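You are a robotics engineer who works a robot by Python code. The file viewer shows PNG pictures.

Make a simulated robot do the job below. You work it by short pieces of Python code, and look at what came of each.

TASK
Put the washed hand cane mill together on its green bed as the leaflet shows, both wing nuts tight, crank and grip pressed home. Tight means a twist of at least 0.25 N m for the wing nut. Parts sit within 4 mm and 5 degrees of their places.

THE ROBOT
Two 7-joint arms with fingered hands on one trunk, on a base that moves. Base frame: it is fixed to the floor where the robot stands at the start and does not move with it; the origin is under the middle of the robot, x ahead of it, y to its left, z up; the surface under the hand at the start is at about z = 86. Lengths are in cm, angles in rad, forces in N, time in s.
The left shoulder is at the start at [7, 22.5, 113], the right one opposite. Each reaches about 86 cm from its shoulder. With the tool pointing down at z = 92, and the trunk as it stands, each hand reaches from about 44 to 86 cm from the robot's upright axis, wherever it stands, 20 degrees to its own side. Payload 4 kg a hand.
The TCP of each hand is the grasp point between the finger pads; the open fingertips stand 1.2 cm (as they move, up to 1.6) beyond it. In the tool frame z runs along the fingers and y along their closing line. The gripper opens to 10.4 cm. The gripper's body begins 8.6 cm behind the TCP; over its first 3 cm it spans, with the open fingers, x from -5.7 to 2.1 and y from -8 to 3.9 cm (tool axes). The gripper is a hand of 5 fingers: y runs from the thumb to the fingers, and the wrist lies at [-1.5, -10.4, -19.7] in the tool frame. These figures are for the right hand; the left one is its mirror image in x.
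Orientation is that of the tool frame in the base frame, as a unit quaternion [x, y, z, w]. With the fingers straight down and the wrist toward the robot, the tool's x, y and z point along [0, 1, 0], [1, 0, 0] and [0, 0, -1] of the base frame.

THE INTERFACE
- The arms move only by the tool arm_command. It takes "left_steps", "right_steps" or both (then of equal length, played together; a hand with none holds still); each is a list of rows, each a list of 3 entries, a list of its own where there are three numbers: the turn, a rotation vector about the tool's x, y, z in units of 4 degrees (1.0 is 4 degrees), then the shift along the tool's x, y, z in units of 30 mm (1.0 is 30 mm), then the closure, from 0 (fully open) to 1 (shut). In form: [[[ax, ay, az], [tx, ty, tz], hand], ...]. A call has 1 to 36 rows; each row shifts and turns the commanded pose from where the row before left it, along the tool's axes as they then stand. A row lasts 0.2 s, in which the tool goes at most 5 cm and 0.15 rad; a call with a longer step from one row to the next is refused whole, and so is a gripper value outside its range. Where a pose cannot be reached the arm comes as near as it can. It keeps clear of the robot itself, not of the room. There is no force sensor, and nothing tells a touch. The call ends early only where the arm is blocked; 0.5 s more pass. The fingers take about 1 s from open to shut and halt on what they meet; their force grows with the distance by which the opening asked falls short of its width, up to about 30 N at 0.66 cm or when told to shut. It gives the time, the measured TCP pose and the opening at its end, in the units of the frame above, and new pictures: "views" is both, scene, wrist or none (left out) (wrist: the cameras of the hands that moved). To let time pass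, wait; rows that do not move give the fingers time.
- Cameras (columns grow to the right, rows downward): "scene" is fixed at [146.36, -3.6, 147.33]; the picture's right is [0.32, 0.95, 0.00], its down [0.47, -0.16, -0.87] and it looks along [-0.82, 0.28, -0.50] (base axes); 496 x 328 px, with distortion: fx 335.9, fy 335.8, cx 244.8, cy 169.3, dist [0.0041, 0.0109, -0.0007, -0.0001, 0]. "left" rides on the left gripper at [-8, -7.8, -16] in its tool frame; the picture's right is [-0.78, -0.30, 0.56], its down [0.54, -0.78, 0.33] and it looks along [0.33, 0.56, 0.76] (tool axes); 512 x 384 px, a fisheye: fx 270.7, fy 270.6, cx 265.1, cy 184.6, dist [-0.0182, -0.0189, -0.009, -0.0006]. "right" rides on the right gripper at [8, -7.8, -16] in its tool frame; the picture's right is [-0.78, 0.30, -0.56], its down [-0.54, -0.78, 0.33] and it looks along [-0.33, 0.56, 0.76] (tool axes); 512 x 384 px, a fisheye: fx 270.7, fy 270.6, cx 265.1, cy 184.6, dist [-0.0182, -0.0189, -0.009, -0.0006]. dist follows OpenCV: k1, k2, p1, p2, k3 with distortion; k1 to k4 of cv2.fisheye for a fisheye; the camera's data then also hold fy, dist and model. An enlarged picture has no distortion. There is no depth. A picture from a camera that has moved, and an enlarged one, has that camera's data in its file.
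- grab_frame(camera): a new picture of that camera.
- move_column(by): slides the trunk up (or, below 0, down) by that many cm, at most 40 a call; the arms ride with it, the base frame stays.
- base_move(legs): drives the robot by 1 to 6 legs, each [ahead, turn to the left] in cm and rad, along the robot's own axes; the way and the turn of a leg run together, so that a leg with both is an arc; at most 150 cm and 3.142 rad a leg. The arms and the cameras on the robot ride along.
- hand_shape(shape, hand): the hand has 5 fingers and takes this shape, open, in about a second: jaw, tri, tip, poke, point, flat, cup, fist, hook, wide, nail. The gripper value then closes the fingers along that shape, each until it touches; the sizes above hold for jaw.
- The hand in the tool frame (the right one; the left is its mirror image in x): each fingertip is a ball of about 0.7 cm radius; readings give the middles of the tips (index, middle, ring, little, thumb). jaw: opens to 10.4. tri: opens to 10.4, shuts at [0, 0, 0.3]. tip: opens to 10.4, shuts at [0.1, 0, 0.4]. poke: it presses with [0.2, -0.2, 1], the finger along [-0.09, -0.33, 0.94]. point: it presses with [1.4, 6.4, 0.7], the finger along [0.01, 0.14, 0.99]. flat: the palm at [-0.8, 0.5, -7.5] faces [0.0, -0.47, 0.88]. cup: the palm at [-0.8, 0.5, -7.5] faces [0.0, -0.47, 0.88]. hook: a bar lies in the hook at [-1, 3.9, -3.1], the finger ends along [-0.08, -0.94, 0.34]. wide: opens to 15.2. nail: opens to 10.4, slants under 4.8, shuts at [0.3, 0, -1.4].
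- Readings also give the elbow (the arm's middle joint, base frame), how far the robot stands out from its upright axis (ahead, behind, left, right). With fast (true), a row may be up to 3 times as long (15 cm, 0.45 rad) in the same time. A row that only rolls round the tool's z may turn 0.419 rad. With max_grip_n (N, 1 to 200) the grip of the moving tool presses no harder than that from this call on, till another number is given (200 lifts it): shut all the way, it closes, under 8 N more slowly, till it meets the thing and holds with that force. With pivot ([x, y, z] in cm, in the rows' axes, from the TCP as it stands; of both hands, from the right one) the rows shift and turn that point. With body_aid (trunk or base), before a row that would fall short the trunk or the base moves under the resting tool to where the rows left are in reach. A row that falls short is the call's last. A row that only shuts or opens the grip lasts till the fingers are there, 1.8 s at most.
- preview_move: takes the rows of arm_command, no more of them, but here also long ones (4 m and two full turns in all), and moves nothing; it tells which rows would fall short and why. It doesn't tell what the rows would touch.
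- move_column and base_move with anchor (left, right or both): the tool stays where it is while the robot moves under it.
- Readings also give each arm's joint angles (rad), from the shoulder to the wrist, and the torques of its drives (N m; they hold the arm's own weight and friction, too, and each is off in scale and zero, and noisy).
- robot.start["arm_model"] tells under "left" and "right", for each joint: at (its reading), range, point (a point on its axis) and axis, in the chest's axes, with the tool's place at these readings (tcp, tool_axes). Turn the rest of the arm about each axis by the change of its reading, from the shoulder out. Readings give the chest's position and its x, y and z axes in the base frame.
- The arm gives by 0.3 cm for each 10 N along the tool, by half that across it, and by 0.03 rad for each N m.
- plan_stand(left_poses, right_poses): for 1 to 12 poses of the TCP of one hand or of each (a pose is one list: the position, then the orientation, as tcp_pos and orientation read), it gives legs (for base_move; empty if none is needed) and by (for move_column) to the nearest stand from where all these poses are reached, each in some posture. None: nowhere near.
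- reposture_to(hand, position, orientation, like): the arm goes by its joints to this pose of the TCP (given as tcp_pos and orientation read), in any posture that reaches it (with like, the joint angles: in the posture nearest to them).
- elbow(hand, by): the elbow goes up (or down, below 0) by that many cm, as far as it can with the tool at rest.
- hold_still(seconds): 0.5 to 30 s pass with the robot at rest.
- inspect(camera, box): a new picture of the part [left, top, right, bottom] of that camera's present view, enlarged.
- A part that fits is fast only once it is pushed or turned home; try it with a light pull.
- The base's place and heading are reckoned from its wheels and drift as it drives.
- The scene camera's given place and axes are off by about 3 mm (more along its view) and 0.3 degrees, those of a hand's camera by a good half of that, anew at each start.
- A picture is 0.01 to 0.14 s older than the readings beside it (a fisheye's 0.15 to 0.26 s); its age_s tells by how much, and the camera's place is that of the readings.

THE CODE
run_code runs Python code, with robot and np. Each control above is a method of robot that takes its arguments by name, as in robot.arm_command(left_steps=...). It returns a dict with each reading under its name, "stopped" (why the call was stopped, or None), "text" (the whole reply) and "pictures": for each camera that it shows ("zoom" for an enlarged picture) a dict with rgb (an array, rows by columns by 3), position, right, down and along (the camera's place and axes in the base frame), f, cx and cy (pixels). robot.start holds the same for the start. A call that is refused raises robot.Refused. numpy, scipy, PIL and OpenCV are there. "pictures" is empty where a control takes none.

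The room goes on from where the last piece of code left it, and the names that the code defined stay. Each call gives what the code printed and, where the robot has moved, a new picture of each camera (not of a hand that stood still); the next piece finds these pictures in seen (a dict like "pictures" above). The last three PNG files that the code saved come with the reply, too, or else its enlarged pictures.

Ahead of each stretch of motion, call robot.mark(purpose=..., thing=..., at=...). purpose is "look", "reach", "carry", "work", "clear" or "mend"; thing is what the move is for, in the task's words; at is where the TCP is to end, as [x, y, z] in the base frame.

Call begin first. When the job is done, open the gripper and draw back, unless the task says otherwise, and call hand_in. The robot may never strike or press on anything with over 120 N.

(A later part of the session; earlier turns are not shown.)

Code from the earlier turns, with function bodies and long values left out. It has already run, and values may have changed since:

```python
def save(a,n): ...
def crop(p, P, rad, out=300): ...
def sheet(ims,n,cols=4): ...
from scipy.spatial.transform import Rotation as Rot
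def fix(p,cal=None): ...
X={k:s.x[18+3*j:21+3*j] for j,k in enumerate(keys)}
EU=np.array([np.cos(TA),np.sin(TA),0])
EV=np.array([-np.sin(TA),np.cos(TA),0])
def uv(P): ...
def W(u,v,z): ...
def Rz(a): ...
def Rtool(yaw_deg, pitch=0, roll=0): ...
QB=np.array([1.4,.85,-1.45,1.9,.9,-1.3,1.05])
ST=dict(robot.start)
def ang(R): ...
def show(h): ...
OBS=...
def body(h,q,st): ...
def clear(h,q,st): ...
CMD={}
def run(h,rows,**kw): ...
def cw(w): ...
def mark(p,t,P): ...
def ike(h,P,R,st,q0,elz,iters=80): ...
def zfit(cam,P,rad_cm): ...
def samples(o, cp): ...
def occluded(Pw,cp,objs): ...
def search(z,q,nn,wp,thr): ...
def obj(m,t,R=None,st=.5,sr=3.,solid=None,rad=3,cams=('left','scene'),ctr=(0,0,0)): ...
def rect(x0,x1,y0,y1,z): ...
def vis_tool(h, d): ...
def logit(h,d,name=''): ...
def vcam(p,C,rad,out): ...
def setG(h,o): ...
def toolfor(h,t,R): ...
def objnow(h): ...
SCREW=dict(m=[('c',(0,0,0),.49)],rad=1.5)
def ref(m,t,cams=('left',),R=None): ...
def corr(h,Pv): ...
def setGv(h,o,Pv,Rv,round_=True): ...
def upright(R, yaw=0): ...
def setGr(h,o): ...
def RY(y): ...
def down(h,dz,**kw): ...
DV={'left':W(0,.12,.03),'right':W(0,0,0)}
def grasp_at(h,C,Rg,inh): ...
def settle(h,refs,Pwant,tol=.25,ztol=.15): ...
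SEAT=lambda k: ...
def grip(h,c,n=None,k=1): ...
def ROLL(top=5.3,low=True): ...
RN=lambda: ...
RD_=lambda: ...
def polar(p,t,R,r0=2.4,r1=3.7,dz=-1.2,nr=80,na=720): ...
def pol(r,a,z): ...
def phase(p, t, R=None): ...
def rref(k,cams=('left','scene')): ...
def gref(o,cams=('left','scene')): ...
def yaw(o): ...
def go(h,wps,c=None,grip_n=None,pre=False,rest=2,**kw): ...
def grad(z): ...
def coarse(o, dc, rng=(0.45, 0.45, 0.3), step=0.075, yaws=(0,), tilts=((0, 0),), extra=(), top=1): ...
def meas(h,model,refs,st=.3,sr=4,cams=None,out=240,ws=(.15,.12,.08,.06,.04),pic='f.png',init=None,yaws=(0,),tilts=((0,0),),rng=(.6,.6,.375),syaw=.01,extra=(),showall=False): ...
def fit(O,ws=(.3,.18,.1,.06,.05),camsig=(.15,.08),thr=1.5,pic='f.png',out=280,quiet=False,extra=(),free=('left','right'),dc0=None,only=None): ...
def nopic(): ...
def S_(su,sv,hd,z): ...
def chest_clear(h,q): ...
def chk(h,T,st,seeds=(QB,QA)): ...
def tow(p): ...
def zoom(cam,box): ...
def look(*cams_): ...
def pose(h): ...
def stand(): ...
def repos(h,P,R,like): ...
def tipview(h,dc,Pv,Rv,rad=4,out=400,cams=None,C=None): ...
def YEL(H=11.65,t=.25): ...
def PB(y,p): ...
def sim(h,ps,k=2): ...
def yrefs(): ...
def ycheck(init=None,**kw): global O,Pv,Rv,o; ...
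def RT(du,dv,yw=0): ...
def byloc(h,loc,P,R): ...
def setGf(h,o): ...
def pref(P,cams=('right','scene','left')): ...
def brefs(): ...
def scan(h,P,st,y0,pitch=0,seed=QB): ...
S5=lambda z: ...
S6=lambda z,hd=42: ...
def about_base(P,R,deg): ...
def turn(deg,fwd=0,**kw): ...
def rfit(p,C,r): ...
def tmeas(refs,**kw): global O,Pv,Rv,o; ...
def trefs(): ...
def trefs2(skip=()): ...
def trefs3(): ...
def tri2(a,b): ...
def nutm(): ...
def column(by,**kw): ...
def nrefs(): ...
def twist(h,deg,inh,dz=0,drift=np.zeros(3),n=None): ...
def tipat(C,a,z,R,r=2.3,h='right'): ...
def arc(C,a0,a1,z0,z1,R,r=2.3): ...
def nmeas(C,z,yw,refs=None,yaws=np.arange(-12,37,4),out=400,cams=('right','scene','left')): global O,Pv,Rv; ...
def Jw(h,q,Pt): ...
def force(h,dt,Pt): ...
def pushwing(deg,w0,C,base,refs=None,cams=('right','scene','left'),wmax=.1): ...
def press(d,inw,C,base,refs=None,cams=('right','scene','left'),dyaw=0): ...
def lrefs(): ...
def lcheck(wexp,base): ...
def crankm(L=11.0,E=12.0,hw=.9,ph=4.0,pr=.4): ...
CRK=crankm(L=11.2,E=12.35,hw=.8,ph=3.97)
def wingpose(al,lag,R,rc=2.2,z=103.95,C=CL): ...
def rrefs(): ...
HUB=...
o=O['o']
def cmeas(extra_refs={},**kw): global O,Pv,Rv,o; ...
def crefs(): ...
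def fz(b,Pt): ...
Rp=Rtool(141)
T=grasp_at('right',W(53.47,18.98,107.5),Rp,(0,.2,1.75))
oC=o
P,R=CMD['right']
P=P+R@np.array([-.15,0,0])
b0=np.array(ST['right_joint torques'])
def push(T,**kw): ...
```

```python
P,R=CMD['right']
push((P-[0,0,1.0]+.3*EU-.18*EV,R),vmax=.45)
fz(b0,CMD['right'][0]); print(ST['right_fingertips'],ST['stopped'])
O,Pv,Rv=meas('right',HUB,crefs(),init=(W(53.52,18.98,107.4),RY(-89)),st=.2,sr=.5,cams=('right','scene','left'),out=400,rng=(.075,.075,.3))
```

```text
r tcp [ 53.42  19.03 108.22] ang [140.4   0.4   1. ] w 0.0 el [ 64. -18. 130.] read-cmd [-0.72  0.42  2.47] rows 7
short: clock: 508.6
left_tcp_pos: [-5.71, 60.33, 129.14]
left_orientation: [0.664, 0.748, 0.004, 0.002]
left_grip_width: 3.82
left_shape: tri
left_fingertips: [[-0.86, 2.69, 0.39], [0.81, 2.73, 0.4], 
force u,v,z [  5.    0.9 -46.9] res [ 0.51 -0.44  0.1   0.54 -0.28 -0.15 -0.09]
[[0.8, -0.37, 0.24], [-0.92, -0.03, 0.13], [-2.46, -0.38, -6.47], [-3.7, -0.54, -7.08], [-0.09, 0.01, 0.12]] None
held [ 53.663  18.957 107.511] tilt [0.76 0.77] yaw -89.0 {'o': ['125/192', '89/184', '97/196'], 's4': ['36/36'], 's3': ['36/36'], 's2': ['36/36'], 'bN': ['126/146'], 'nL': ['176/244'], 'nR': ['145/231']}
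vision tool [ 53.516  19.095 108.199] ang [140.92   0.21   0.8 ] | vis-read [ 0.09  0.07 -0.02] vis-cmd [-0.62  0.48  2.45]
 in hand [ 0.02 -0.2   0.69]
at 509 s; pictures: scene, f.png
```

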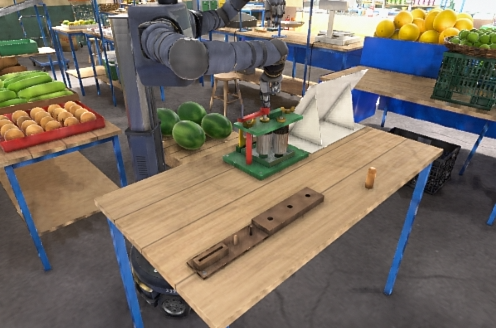

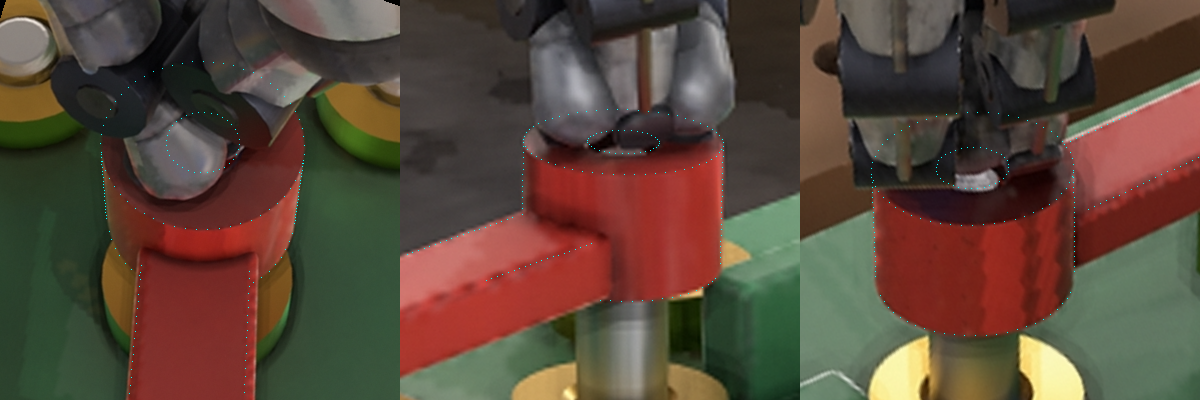

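```python
P,R=CMD['right']; Pn=pose('right')[0]
st=stand(); chk('right',[('g',(90.3,32.1,91.4),y) for y in(25,35,45,55)]+[('pin',(53.7,7.8,z),y) for y in(120,135,150) for z in(111.5,118)],st,(QB,))
mark('clear','crank',Pn+[0,0,5])
go('right',[(Pn+[0,0,.6],R)],vmax=1.2,rest=0)
DV['right']=W(-.1,0,.3)-W(0,0,0)
Rg=Rtool(35); Tg=grasp_at('right',X['g'],Rg,(0,.1,-1.7))
wps=[(Pn+[0,0,5],R),(W(72,23,109),Rtool(80)),(Tg+[0,0,9],Rg),(Tg+[0,0,4],Rg)]
ps=go('right',wps,c=cw(5),pre=True); sim('right',ps); print([(uv(p).round(0),ang(r)[0].round(0)) for p,r in ps[:10]])
```

```text
g 25  | e0.0 mg0.42(j4) grip 3 ch23 el[ 60   5 119]
g 35  | e0.0 mg0.40(j4) grip 3 ch23 el[ 60   5 119]
g 45  | e0.0 mg0.27(j4) grip 3 ch23 el[ 60   6 119]
g 55  | e185.6 mg0.00(j1) postR 33 ch13 el[ 25   5 160]
pin 120  | e0.0 mg0.20(j4) postR 14 ch18 el[ 55 -31 130]
pin 120  | e0.0 mg0.24(j4) D 20 ch18 el[ 56 -30 130]
pin 135  | e0.0 mg0.29(j4) postR 14 ch21 el[ 57 -29 129]
pin 135  | e0.0 mg0.32(j4) D 19 ch21 el[ 58 -28 130]
pin 150  | e0.0 mg0.36(j4) D 13 ch22 el[ 59 -27 128]
pin 150  | e0.0 mg0.40(j4) D 19 ch22 el[ 59 -26 129]
r tcp [ 53.34  19.21 108.72] ang [140.7   0.2   0.2] w 0.0 el [ 64. -17. 130.] read-cmd [-0.08  0.18 -0.1 ] rows 6
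22 every row is in reach
min margin (np.float64(0.48), np.int64(4), array([ 53.,  19., 110.])) min clearance ('grip', np.float64(6.9), array([90., 32., 95.])) end q [ 1.36  0.48 -1.68  0.66  1.33 -0.7   0.48] el [ 63.   2. 123.]
[(array([ 53.,  19., 110.]), np.float64(141.0)), (array([ 53.,  19., 112.]), np.float64(141.0)), (array([ 55.,  19., 113.]), np.float64(137.0)), (array([ 57.,  20., 112.]), np.float64(130.0)), (array([ 59.,  20., 112.]), np.float64(123.0)), (array([ 61.,  21., 111.]), np.float64(116.0)), (array([ 63.,  21., 111.]), np.float64(109.0)), (array([ 65.,  22., 110.]), np.float64(102.0)), (array([ 68.,  22., 110.]), np.float64(95.0)), (array([ 70.,  23., 110.]), np.float64(87.0))]
at 511 s; pictures: scene, right, left
```

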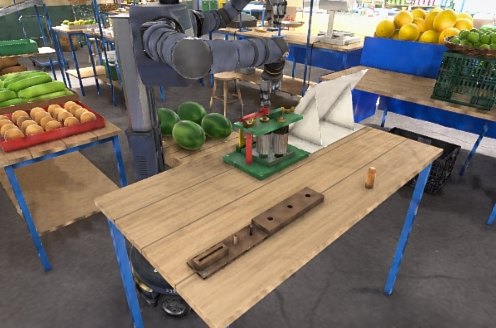

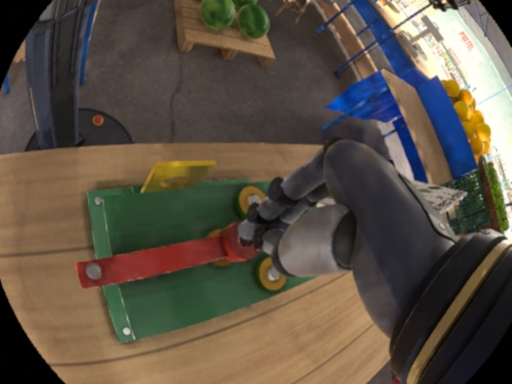

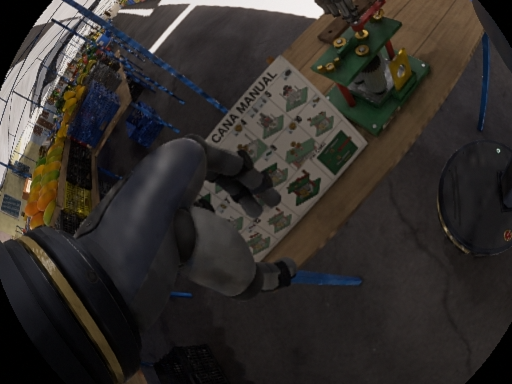

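```python
OBS['cpin']=((53.7,7.8),111.5,.5); sim('right',ps)
mark('reach','grip',Tg)
go('right',wps,c=cw(5),cspan=(.1,.7),endslow=.6,rest=3)
def gripm(H=7.3): return dict(m=[('c',(0,0,0),.76),('c',(0,0,-.72),1.29,'near'),('s',(0,0),1.3,-H+.3,-.9),('c',(0,0,-H+.05),1.27,'near')],solid=[((0,0),1.3,-H,-.72),((0,0),.8,-.72,0)],rad=4.6,ctr=(0,0,-3.6))
GRIP=gripm()
O,Pv,Rv=meas('right',GRIP,{},init=(X['g'],RY(0)),st=.2,sr=.1,cams=('right','scene'),out=500,rng=(.45,.45,.3),pic='g.png'); oG=O['o']; PvG,RvG=Pv,Rv
O2={'ck':obj(CRK,W(53.53,18.98,107.5),RY(-89),st=.1,sr=(1,1,3),cams=('left','scene'))}; look('left'); O2.update({k:v for k,v in crefs().items() if k!='s2'})
dc2=fit(O2,camsig=(.3,.25),only=['ck'],out=500); ock=O2['ck']; print('pin top',uv(ock['t']+ock['R']@[11.2,0,3.97]))
```

```text
min margin (np.float64(0.48), np.int64(4), array([ 53.,  19., 110.])) min clearance ('grip', np.float64(6.9), array([90., 32., 95.])) end q [ 1.36  0.48 -1.68  0.66  1.33 -0.7   0.48] el [ 63.   2. 123.]
r tcp [90.3  32.12 95.49] ang [34.8  0.1 -0.1] w 4.95 el [ 64.   2. 124.] read-cmd [-0.02  0.08  0.14] rows 24
held [90.286 32.156 93.313] tilt [-0.06 -0.  ] yaw -0.0 {'o': ['136/160', '81/160']}
vision tool [90.347 32.3   95.564] ang [34.95  0.   -0.29] | vis-read [0.05 0.18 0.07] vis-cmd [0.03 0.26 0.21]
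 in hand [-0.07 -0.13  2.25]
ck [ 53.545  18.977 107.51 ] tilt [0.19 0.47] yaw -88.7 {'left': '195/435', 'scene': '210/416'}
s4 {'left': '36/36'} s3 {'left': '36/36'} bN {'left': '131/146'} nL {'left': '176/245'} nR {'left': '145/227'}  cam left [ 0.01 -0.32 -0.04] [ 0.05  0.02 -0.2 ]
pin top [ 53.812   7.812 111.57 ]
at 517 s; pictures: scene, right, g.png, f.png
```

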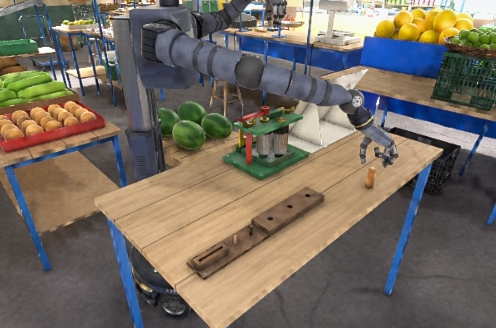

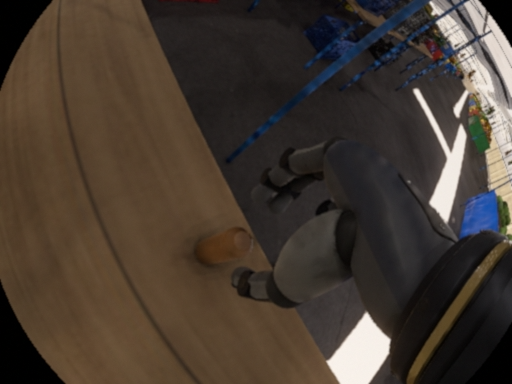

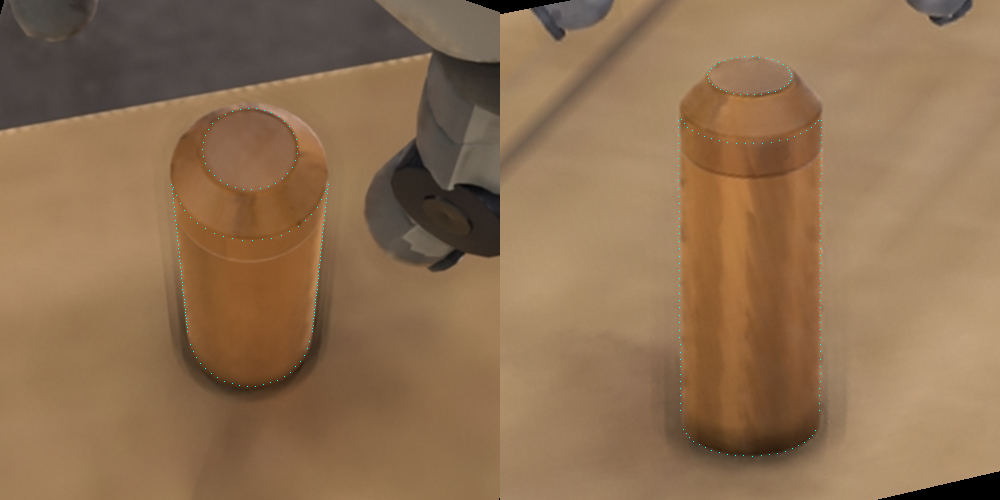

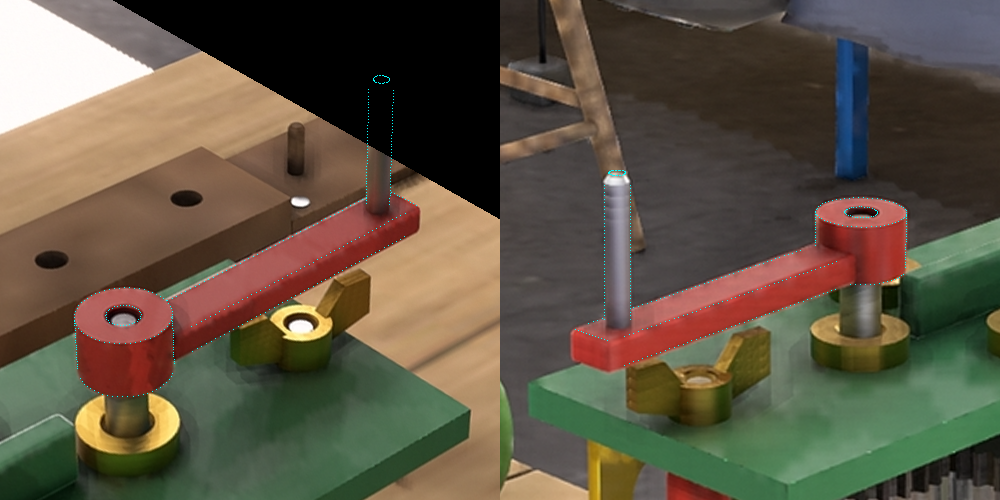

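```python
P,R=CMD['right']; d=RvG.T@(oG['t']-PvG)-np.array([0,.08,-2.7]); T=P+R@d
go('right',[(T,R)],c=cw(4.2),vmax=2,endslow=.6)
GRIP=gripm(7.22)
O,Pv,Rv=meas('right',GRIP,{},init=(oG['t'],RY(0)),st=.1,sr=.1,cams=('right','scene'),out=400,rng=(.3,.3,.3),pic='g.png')
d=Rv.T@(O['o']['t']-Pv)-np.array([0,.08,0]); d[2]=0
if np.linalg.norm(d)>.15: go('right',[(T+R@d,R)],c=cw(3.6),rest=0)
grip('right',1,14,k=2)
O,Pv,Rv=meas('right',GRIP,{},init=(oG['t'],RY(0)),st=.2,sr=3,cams=('right','scene'),out=400,rng=(.3,.3,.15),tilts=[(0,0),(2,0),(-2,0),(0,2),(0,-2)])
```

```text
r tcp [90.12 31.87 90.63] ang [34.8  0.   0. ] w 4.23 el [ 62.   3. 121.] read-cmd [-0.07  0.01  0.23] rows 8
held [90.305 32.166 93.214] tilt [ 0.1  -0.05] yaw 0.0 {'o': ['114/161', '78/160']}
vision tool [90.045 32.004 90.673] ang [34.91  0.   -0.21] | vis-read [-0.08  0.13  0.04] vis-cmd [-0.15  0.14  0.27]
 in hand [-0.02  0.3  -2.54]
r tcp [90.29 31.94 90.56] ang [34.8  0.1 -0.1] w 3.43 el [ 62.   4. 121.] read-cmd [-0.09 -0.03  0.16] rows 1
r grip w 1.87 tips [[0.98, 1.57, 0.4], [-0.84, 1.58, 0.41], [-0.09, -1.63, 0.28]] read-cmd [-0.1  -0.01  0.17]
held [90.589 32.381 93.158] tilt [2.35 0.91] yaw 0.0 {'o': ['92/160', '60/160']}
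vision tool [90.306 32.173 90.661] ang [34.9   0.23  0.1 ] | vis-read [0.02 0.21 0.09] vis-cmd [-0.08  0.2   0.26]
 in hand [ 0.01  0.36 -2.5 ]
at 520 s; pictures: scene, right, g.png, f.png
```

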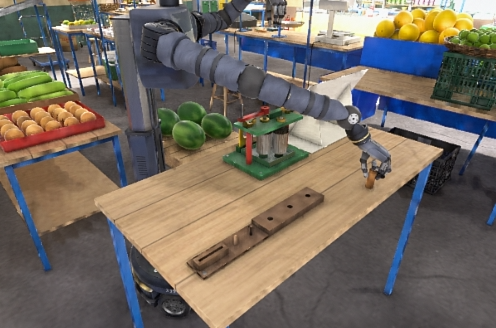

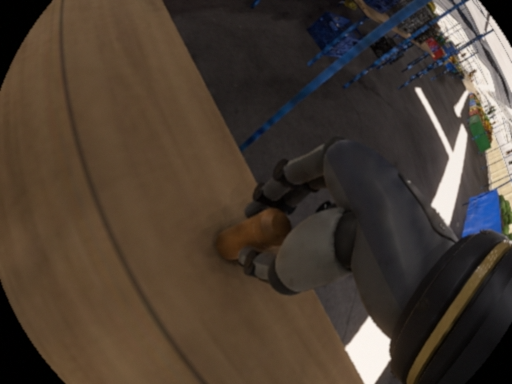

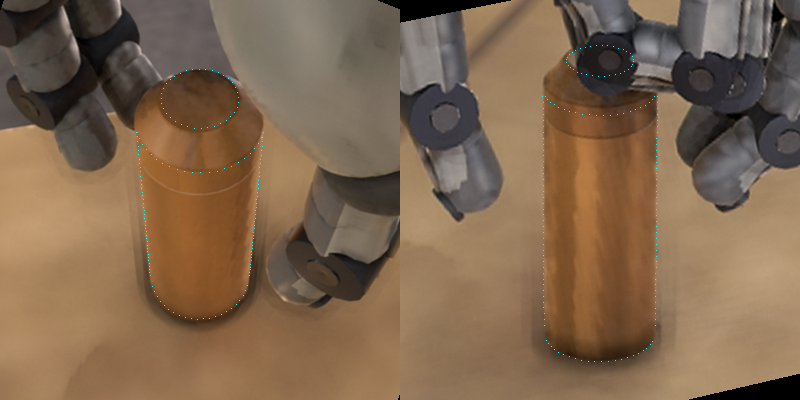

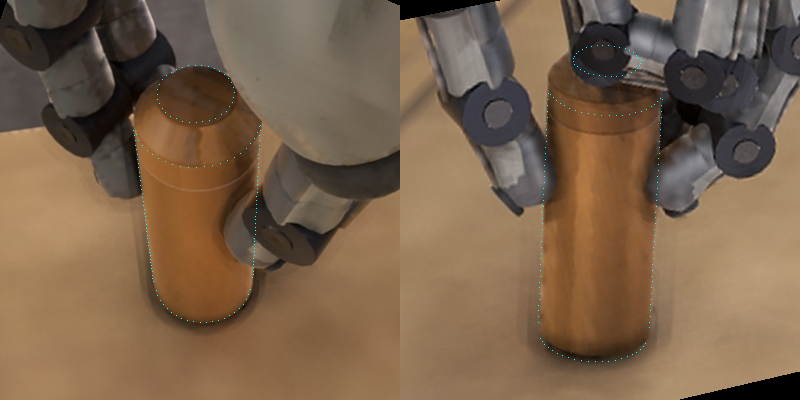

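```python
o=O['o']; setGf('right',o); P,R=CMD['right']
PIN=W(53.81,7.81,111.55)
Tp=toolfor('right',PIN+[0,0,7.22+.9],RY(100)); print(ang(Tp[1]))
wps=[(P+[0,0,9]-1*EU,R),(W(72,17,117),Rz(np.radians(-35))@Tp[1]),(Tp[0]+[0,0,3],Tp[1]),Tp]
ps=go('right',wps,pre=True); sim('right',ps); print([uv(p).round(0) for p,r in ps[-10:]])
mark('carry','grip',Tp[0]-[0,0,5.9])
go('right',wps,endslow=.6,rest=3)
CP=dict(m=[('c',(0,0,0),.26),('s',(0,0),.4,-4.7,-.4)],solid=[((0,0),.4,-5,0)],rad=3,ctr=(0,0,-2.3))
def grefs(): return {'s2':ref(SCREW,X['s2'],('right',)),'s3':ref(SCREW,X['s3'],('right',)),'pin':obj(CP,PIN,st=(.15,.15,.06),sr=.3,cams=('right','scene'))}
def gmeas(**kw):
    global O,o,Pv,Rv
    k=dict(st=.3,sr=4,cams=('right','scene'),out=400,rng=(.45,.45,.45),tilts=[(a,b) for a in(0,-2.5,2.5) for b in(0,-2.5,2.5)],showall=True); k.update(kw)
    O,Pv,Rv=meas('right',GRIP,k.pop('refs',None) or grefs(),**k); o=O['o']; print('bottom',uv(o['t']-7.22*o['R'][:,2]).round(2),'pin',uv(O['pin']['t']) if 'pin' in O else '',ST['right_fingertips'],ST['right_joint torques'])
gmeas()
```

```text
[134.972  -1.305   2.157]
22 every row is in reach
min margin (np.float64(0.32), np.int64(4), array([ 54.,   8., 117.])) min clearance ('grip', np.float64(3.1), array([90., 32., 91.])) end q [ 1.64  1.5  -1.38  2.19  2.26 -1.34 -0.92] el [ 57. -29. 130.]
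[array([ 76.,  20., 113.]), array([ 74.,  18., 115.]), array([ 71.,  17., 117.]), array([ 68.,  15., 118.]), array([ 64.,  13., 118.]), array([ 61.,  11., 119.]), array([ 57.,   9., 119.]), array([ 55.,   8., 120.]), array([ 54.,   8., 118.]), array([ 54.,   8., 117.])]
r tcp [ 53.99   7.89 117.02] ang [134.9  -1.3   2.2] w 1.76 el [ 58. -29. 130.] read-cmd [-0.2   0.1   0.12] rows 24
held [ 53.983   7.961 119.232] tilt [-0.22 -1.46] yaw 100.0 {'o': ['64/160', '69/160'], 's2': ['36/36'], 's3': ['36/36'], 'pin': ['57/66', '67/116']}
vision tool [ 54.103   8.079 117.033] ang [134.98  -1.22   2.  ] | vis-read [0.12 0.19 0.01] vis-cmd [-0.08  0.29  0.13]
 in hand [ 0.15  0.09 -2.2 ]
bottom [ 54.01   8.14 112.01] pin [ 53.783   7.75  111.573] [[0.85, 1.46, 0.44], [-0.93, 1.58, 0.33], [-2.58, -0.43, -6.63], [-3.72, -0.61, -7.13], [0.05, -1.7, 0.33]] [8.18, -1.99, 3.87, 1.81, 0.57, 0.44, -0.05]
at 525 s; pictures: scene, right, f.png
```

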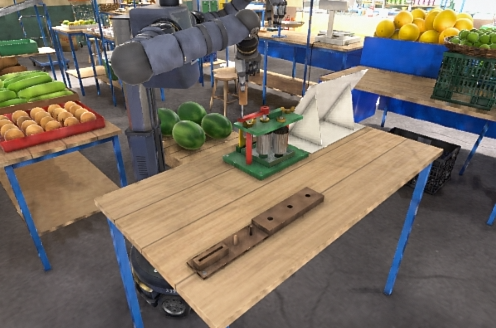

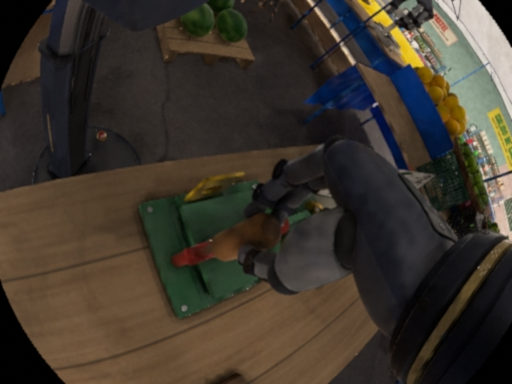

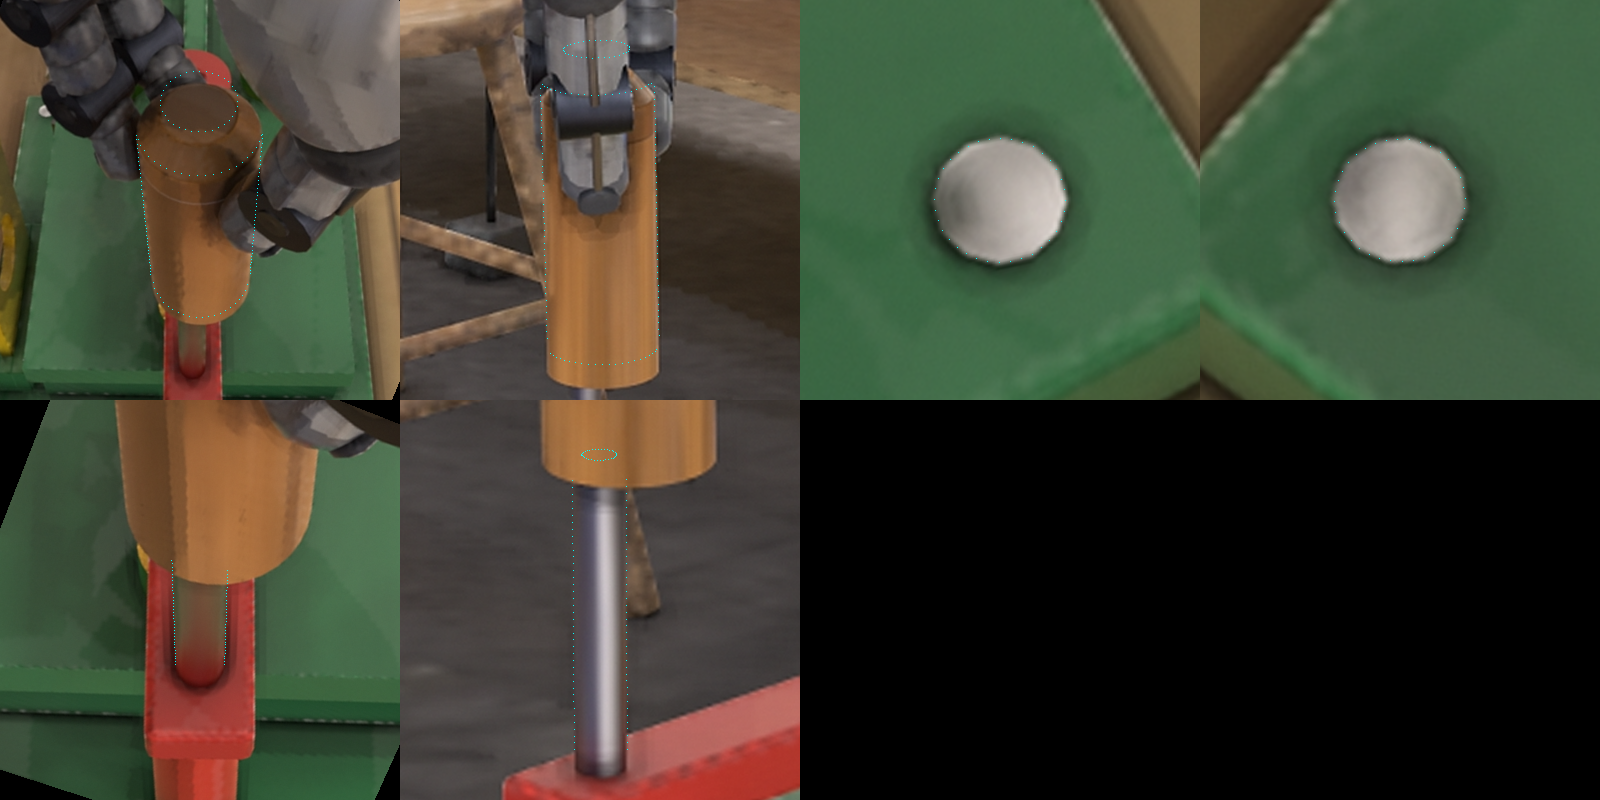

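```python
GRIP=dict(gripm(7.22)); GRIP['m']=GRIP['m']+[('c',(0,0,-1.42),1.3,'near')]
def grefs(): return {'s2':ref(SCREW,X['s2'],('right',)),'s3':ref(SCREW,X['s3'],('right',)),'pin':obj(CP,PIN,st=(.15,.15,.06),sr=.3,cams=('right','scene'))}
gmeas(init=(o['t']-[0,0,.55],o['R']),rng=(.3,.3,.15),tilts=[(0,0),(1.5,0),(-1.5,0),(0,1.5),(0,-1.5)])
```

```text
held [ 54.008   7.976 118.702] tilt [-0.37 -0.87] yaw 100.0 {'o': ['114/183', '87/182'], 's2': ['36/36'], 's3': ['36/36'], 'pin': ['56/56', '67/79']}
vision tool [ 54.138   7.977 117.   ] ang [135.01  -1.28   2.22] | vis-read [ 0.15  0.09 -0.02] vis-cmd [-0.05  0.19  0.1 ]
 in hand [ 0.07  0.16 -1.7 ]
bottom [ 54.05   8.09 111.48] pin [ 53.804   7.727 111.55 ] [[0.85, 1.46, 0.44], [-0.93, 1.58, 0.33], [-2.58, -0.43, -6.63], [-3.72, -0.61, -7.13], [0.05, -1.7, 0.33]] [8.18, -1.99, 3.87, 1.81, 0.57, 0.44, -0.05]
at 525 s; pictures: f.png
```

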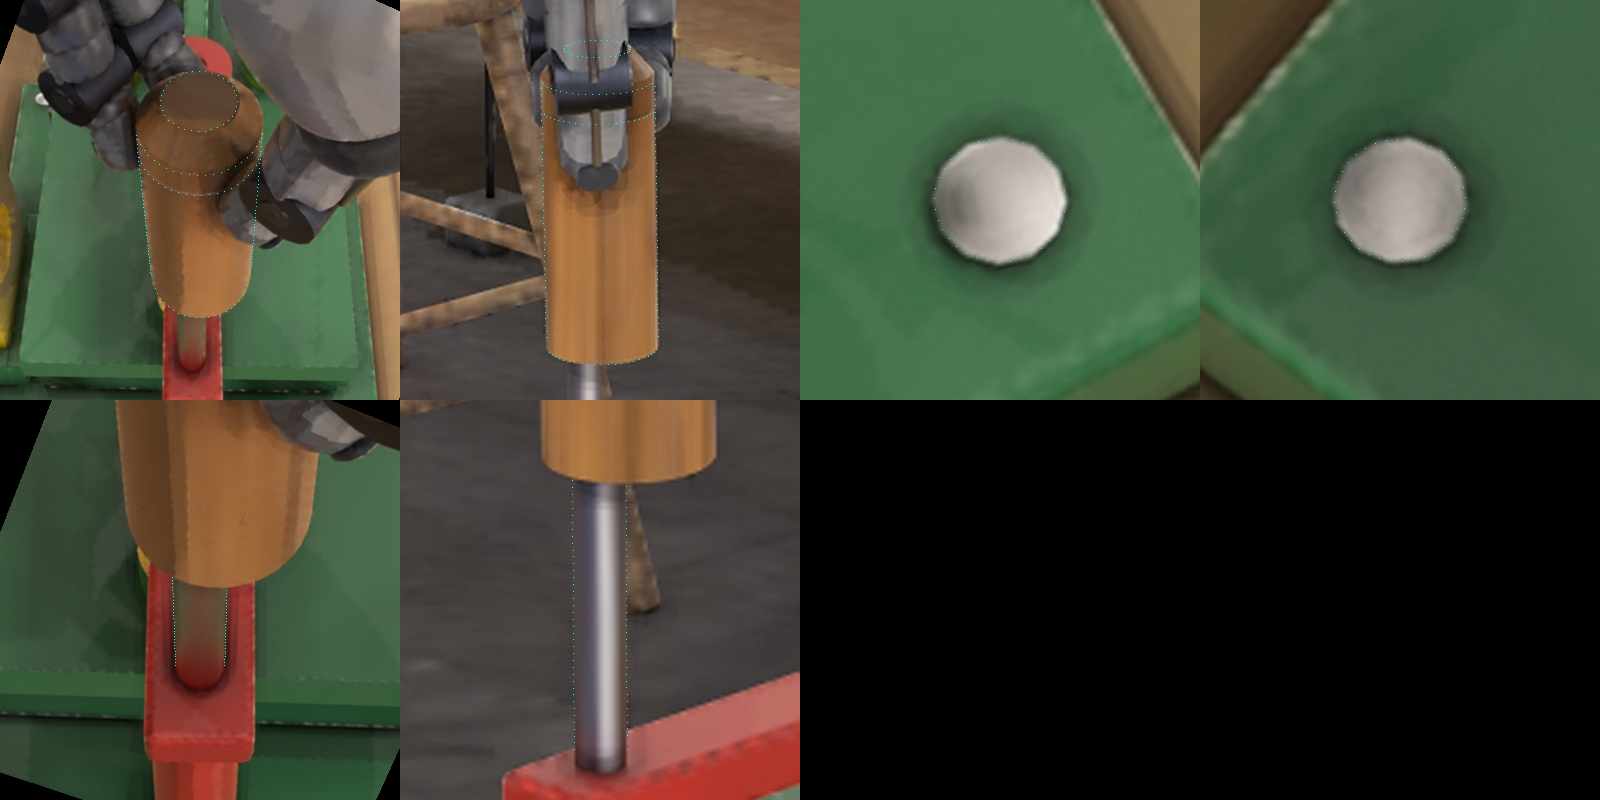

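```python
setGf('right',o); b0=np.array(ST['right_joint torques'])
Ro=Rot.from_rotvec(np.radians(.2)*EV-np.radians(.4)*EU).as_matrix()@RY(100); Pb=W(53.79,7.745,0)
wps=[byloc('right',(0,0,-7.22),W(54.0,8.03,111.9),Ro),byloc('right',(0,0,-7.22),np.r_[Pb[:2],111.9],Ro),byloc('right',(0,0,-7.22),np.r_[Pb[:2],110.3],Ro)]
mark('work','grip',wps[-1][0]-[0,0,3.8])
go('right',wps,vmax=.4,rc=.1,rest=2)
fz(b0,CMD['right'][0])
gmeas(rng=(.3,.3,.9),tilts=[(0,0),(2,0),(-2,0),(0,2),(0,-2)],init=(np.r_[Pb[:2],110.8+7.22],Ro))
```

```text
r tcp [ 53.82   7.65 115.76] ang [134.9  -1.6   1. ] w 1.78 el [ 57. -29. 130.] read-cmd [-0.15  0.09  0.04] rows 10
force u,v,z [ 0.2 -0.1  0.8] res [-0.29  0.36  0.1   0.03  0.04  0.04 -0.02]
held [ 53.85    7.768 117.448] tilt [ 0.04 -0.09] yaw 100.0 {'o': ['125/183', '99/182'], 's2': ['36/36'], 's3': ['36/36'], 'pin': ['20/28', '26/57']}
vision tool [ 53.83    7.691 115.805] ang [134.97  -1.57   1.12] | vis-read [0.01 0.04 0.04] vis-cmd [-0.14  0.13  0.09]
 in hand [-0.06  0.09 -1.64]
bottom [ 53.84   7.78 110.23] pin [ 53.789   7.531 111.55 ] [[0.85, 1.46, 0.44], [-0.93, 1.58, 0.33], [-2.58, -0.43, -6.63], [-3.72, -0.61, -7.13], [0.05, -1.7, 0.33]] [8.12, -1.58, 4.19, 1.73, 0.64, 0.51, -0.07]
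at 528 s; pictures: scene, right, f.png
```

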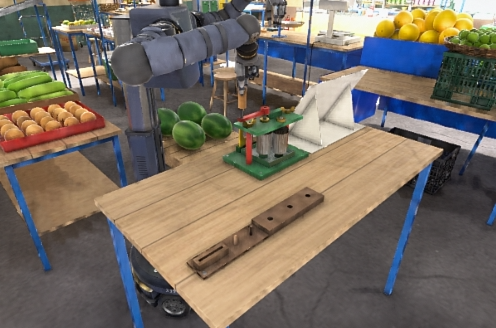

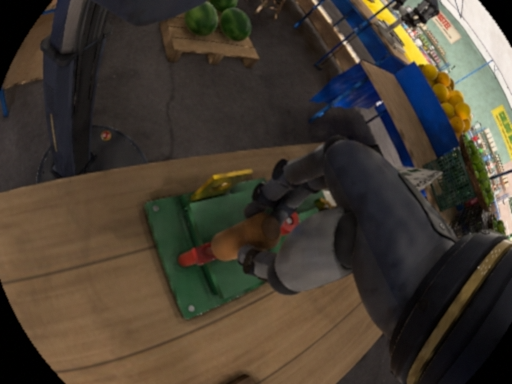

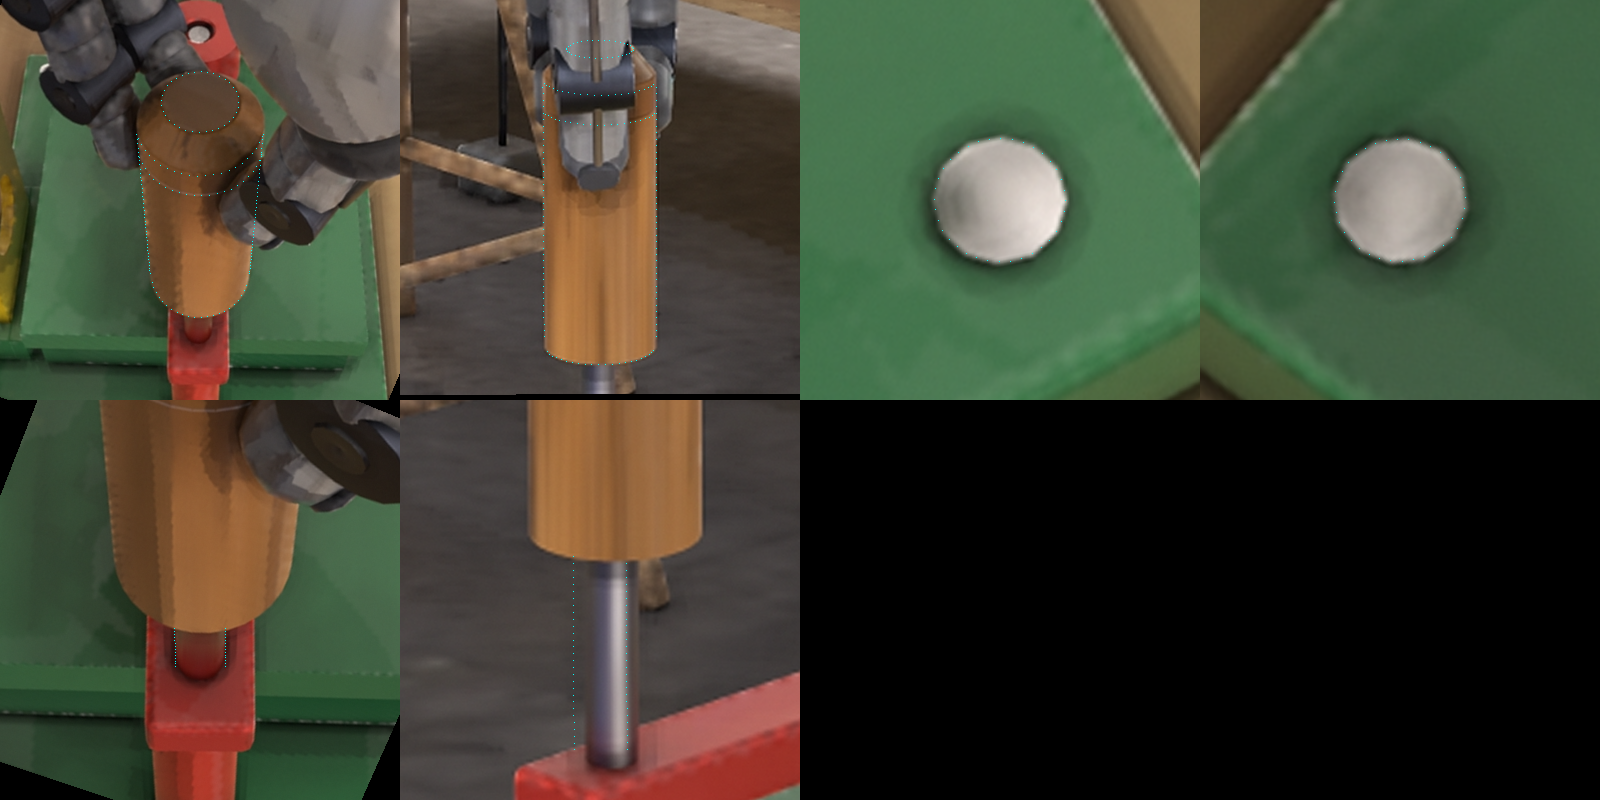

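```python
P,R=CMD['right']; b0=np.array(ST['right_joint torques'])
push((P-[0,0,3.73+.6]-.05*EU,R),vmax=.7,endslow=.3,grip_n=24)
fz(b0,CMD['right'][0])
def grefs(): return {'s2':ref(SCREW,X['s2'],('right',)),'s3':ref(SCREW,X['s3'],('right',)),'ck':obj(dict(CRK,m=[f for f in CRK['m'] if not(f[0]=='s' and f[2]==.4) and not(f[0]=='c' and f[1][0]>5)]),W(53.54,18.98,107.51),RY(-88.7),st=.1,sr=(1.5,1.5,3),cams=('right','scene'))}
gmeas(rng=(.3,.3,.6),tilts=[(0,0),(2,0),(-2,0),(0,2),(0,-2)],init=(np.r_[Pb[:2],106.7+7.22],Ro))
ock=O['ck']; ax=ock['R'][:,2]; print('crank',uv(ock['t']),np.degrees([ax@EU,ax@EV]).round(2),yaw(ock),'grip foot in crank frame',(ock['R'].T@(o['t']-7.22*o['R'][:,2]-ock['t'])).round(2))
z=zfit('scene',W(53.8,7.8,106.6),2.2); save(crop(fix(z),W(53.8,7.8,106.6),2.5,500),'a.png')
```

```text
r tcp [ 53.57   7.48 111.91] ang [134.9  -1.6   1.1] w 1.54 el [ 57. -30. 129.] read-cmd [-0.35 -0.08  0.52] rows 14
force u,v,z [ -0.5   4.  -11.6] res [-0.17  0.84  0.25  0.4  -0.14  0.12 -0.01]
held [ 53.595   7.511 113.887] tilt [-0.34 -0.29] yaw 100.0 {'o': ['130/183', '89/182'], 's2': ['36/36'], 's3': ['36/36'], 'ck': ['46/189', '152/285']}
vision tool [ 53.55    7.658 111.902] ang [134.99  -1.45   0.94] | vis-read [-0.02  0.18 -0.01] vis-cmd [-0.37  0.09  0.51]
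 in hand [ 0.08 -0.08 -1.99]
bottom [ 53.64   7.55 106.67] pin  [[0.85, 1.46, 0.44], [-0.93, 1.58, 0.33], [-2.58, -0.43, -6.63], [-3.72, -0.61, -7.13], [0.07, -1.56, 0.33]] [5.28, -1.7, 1.82, 2.42, -0.4, 0.86, -0.23]
crank [ 53.529  18.761 107.549] [ 0.4  -0.42] -90.19663688909607 grip foot in crank frame [11.22  0.15 -0.8 ]
at 531 s; pictures: scene, right, f.png, a.png
```

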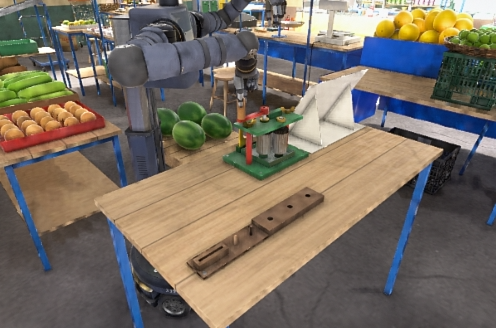

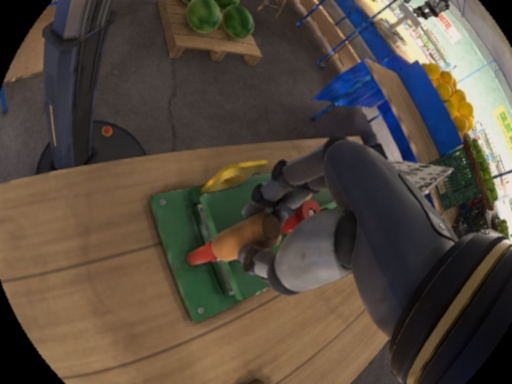

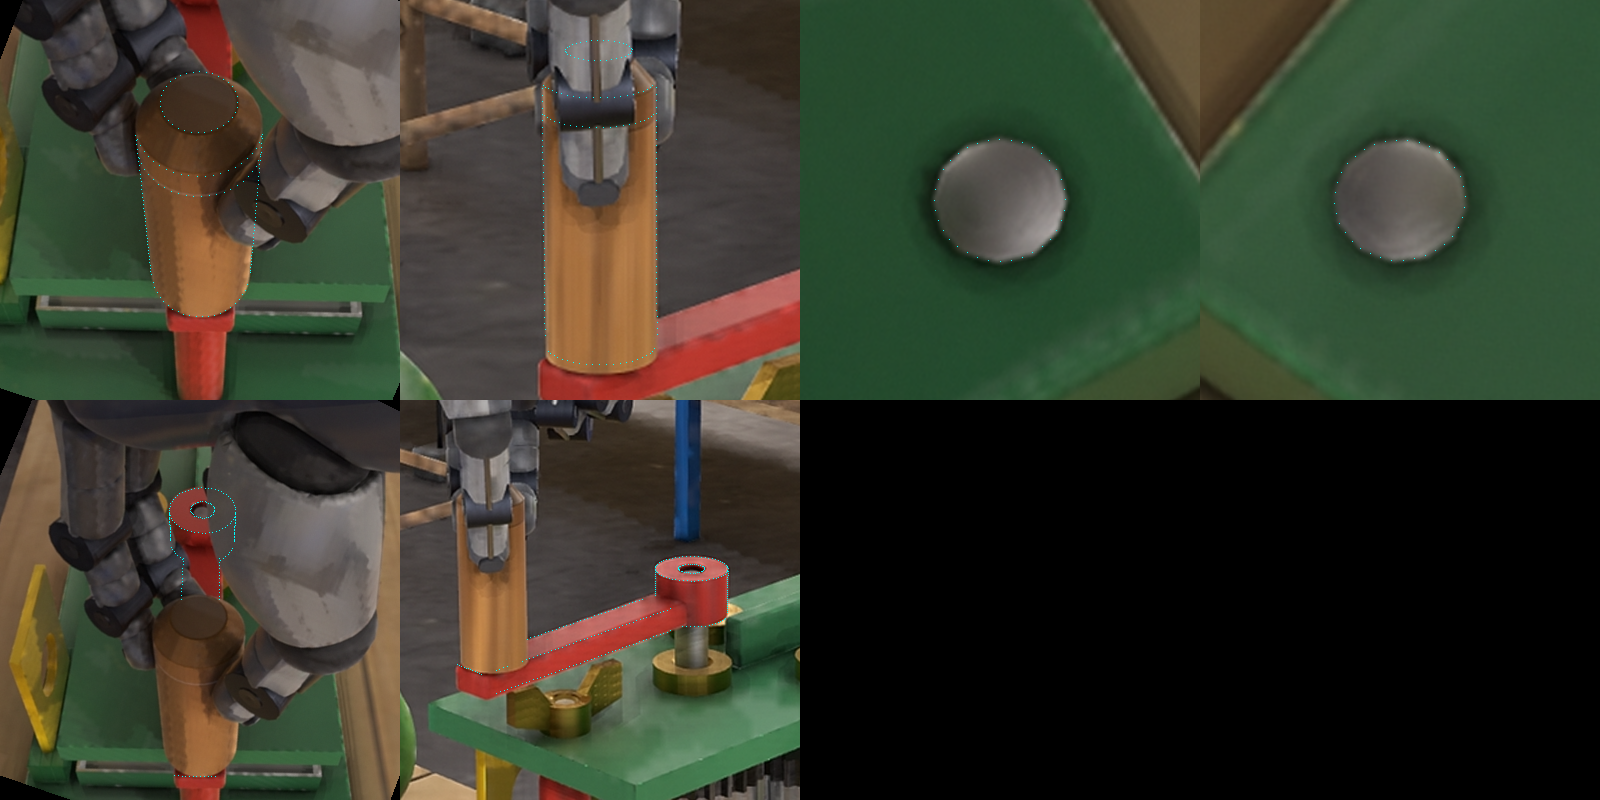

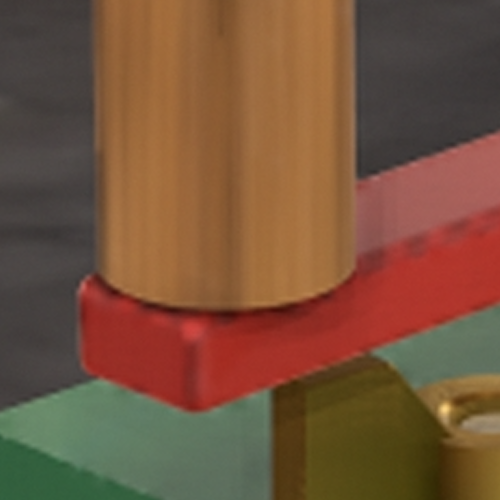

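```python
P,R=CMD['right']
push((P-[0,0,.65]+.12*EU,R),vmax=.35,grip_n=30)
fz(b0,CMD['right'][0]); c0=W(53.7,7.7,106.6)
look('scene'); i1=crop(fix(zfit('scene',c0,2.2)),c0,2.5,500); z1=pose('right')[0][2]
P,R=CMD['right']; Pn=pose('right')[0]
T=np.r_[(P+.1*EU)[:2],Pn[2]+.5]
push((T,R),vmax=.5,rest=3)
fz(b0,CMD['right'][0])
look('scene'); i2=crop(fix(zfit('scene',c0,2.2)),c0,2.5,500); print('tcp rose',pose('right')[0][2]-z1)
sheet([i1,i2],'a.png',2)
```

```text
r tcp [ 53.85   7.83 111.21] ang [134.5  -1.4   1.4] w 1.52 el [ 57. -30. 129.] read-cmd [-0.2   0.26  0.47] rows 6
force u,v,z [-2.1 -0.4 -9.3] res [-0.16  0.64  0.39  0.52 -0.15  0.03 -0.09]
r tcp [ 53.95   8.28 111.84] ang [134.5  -1.6   1.2] w 0.22 el [ 57. -30. 129.] read-cmd [-0.19  0.71  0.13] rows 7
force u,v,z [  0.9 -10.6  -2.6] res [-0.05  0.56  0.21  0.35 -0.03  0.02 -0.1 ]
tcp rose 0.6299999999999955
at 534 s; pictures: scene, right, left, a.png
```

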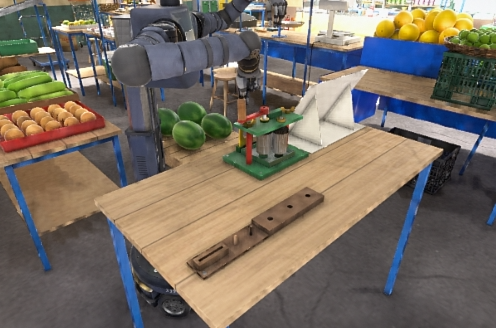

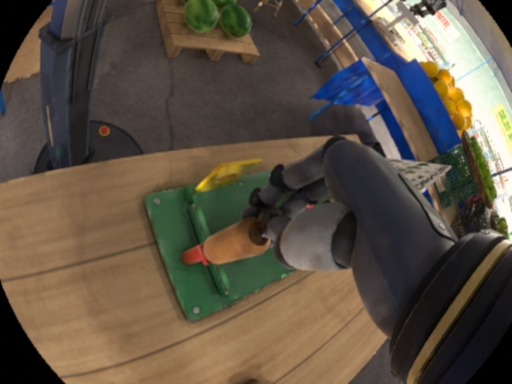

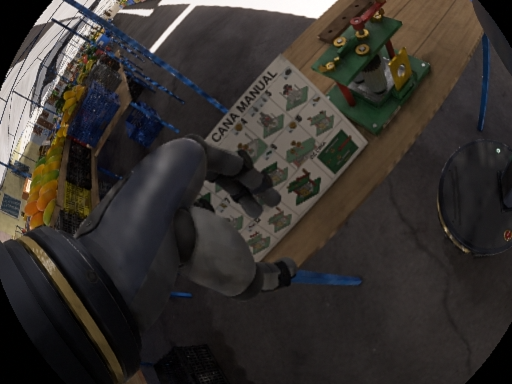

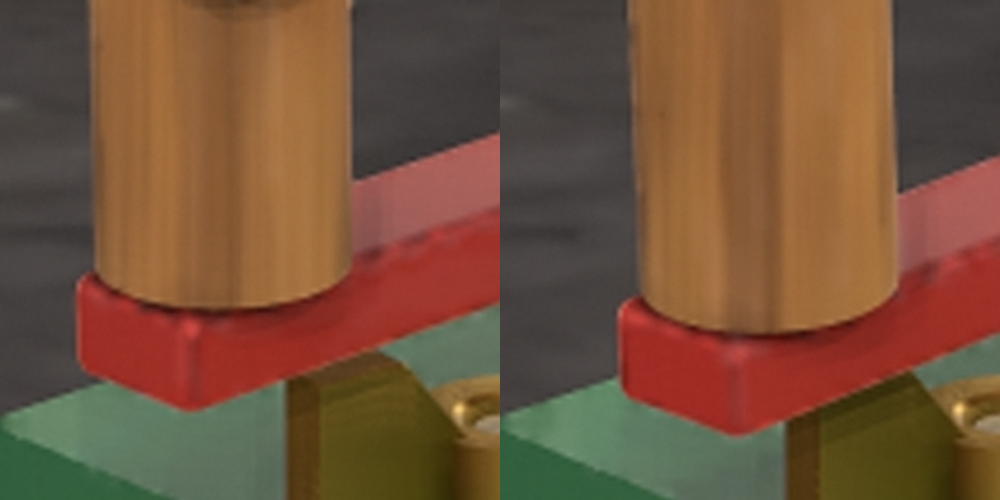

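```python
print(ST['right_fingertips'])
mark('clear','grip',CMD['right'][0])
P,R=CMD['right']; Pn=pose('right')[0]
go('right',[(P+.25*EV,R)],c=cw(4.6),grip_n=12,rest=3)
gmeas(rng=(.6,.6,.3),tilts=[(0,0)],init=(W(53.9,7.8,113.7),Ro))
ock=O['ck']; ax=ock['R'][:,2]; print('crank',uv(ock['t']),np.degrees([ax@EU,ax@EV]).round(2),yaw(ock),'grip foot in crank frame',(ock['R'].T@(o['t']-7.22*o['R'][:,2]-ock['t'])).round(2))
look('scene'); save(crop(fix(zfit('scene',c0,2.2)),c0,2.5,500),'a.png')
```

```text
[[0.9, 1.01, 0.3], [-0.88, 0.12, 0.15], [-2.5, -0.72, -5.71], [-3.61, -0.82, -6.41], [0.18, 1.6, -0.87]]
r tcp [ 53.93   8.   111.8 ] ang [134.5  -1.7   1. ] w 4.69 el [ 57. -30. 129.] read-cmd [-0.22  0.19  0.09] rows 4
held [ 54.787   7.963 113.963] tilt [ 0.4  -0.74] yaw 100.0 {'o': ['36/183', '52/182'], 's2': ['36/36'], 's3': ['36/36'], 'ck': ['78/213', '109/277']}
vision tool [ 54.012   8.189 111.761] ang [134.54  -1.7    0.87] | vis-read [ 0.09  0.19 -0.04] vis-cmd [-0.13  0.37  0.05]
 in hand [-0.37 -0.63 -2.23]
bottom [ 54.74   8.06 106.74] pin  [[0.9, 3.04, 0.37], [-0.93, 2.98, 0.29], [-2.45, -0.78, -5.42], [-3.61, -0.79, -6.11], [-0.03, -3.14, 0.27]] [8.48, -1.13, 4.13, 2.08, 0.62, 0.43, -0.07]
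crank [ 53.511  18.992 107.528] [0.28 0.75] -85.14430093396484 grip foot in crank frame [10.99  0.3  -0.92]
at 535 s; pictures: scene, right, left, f.png, a.png
```

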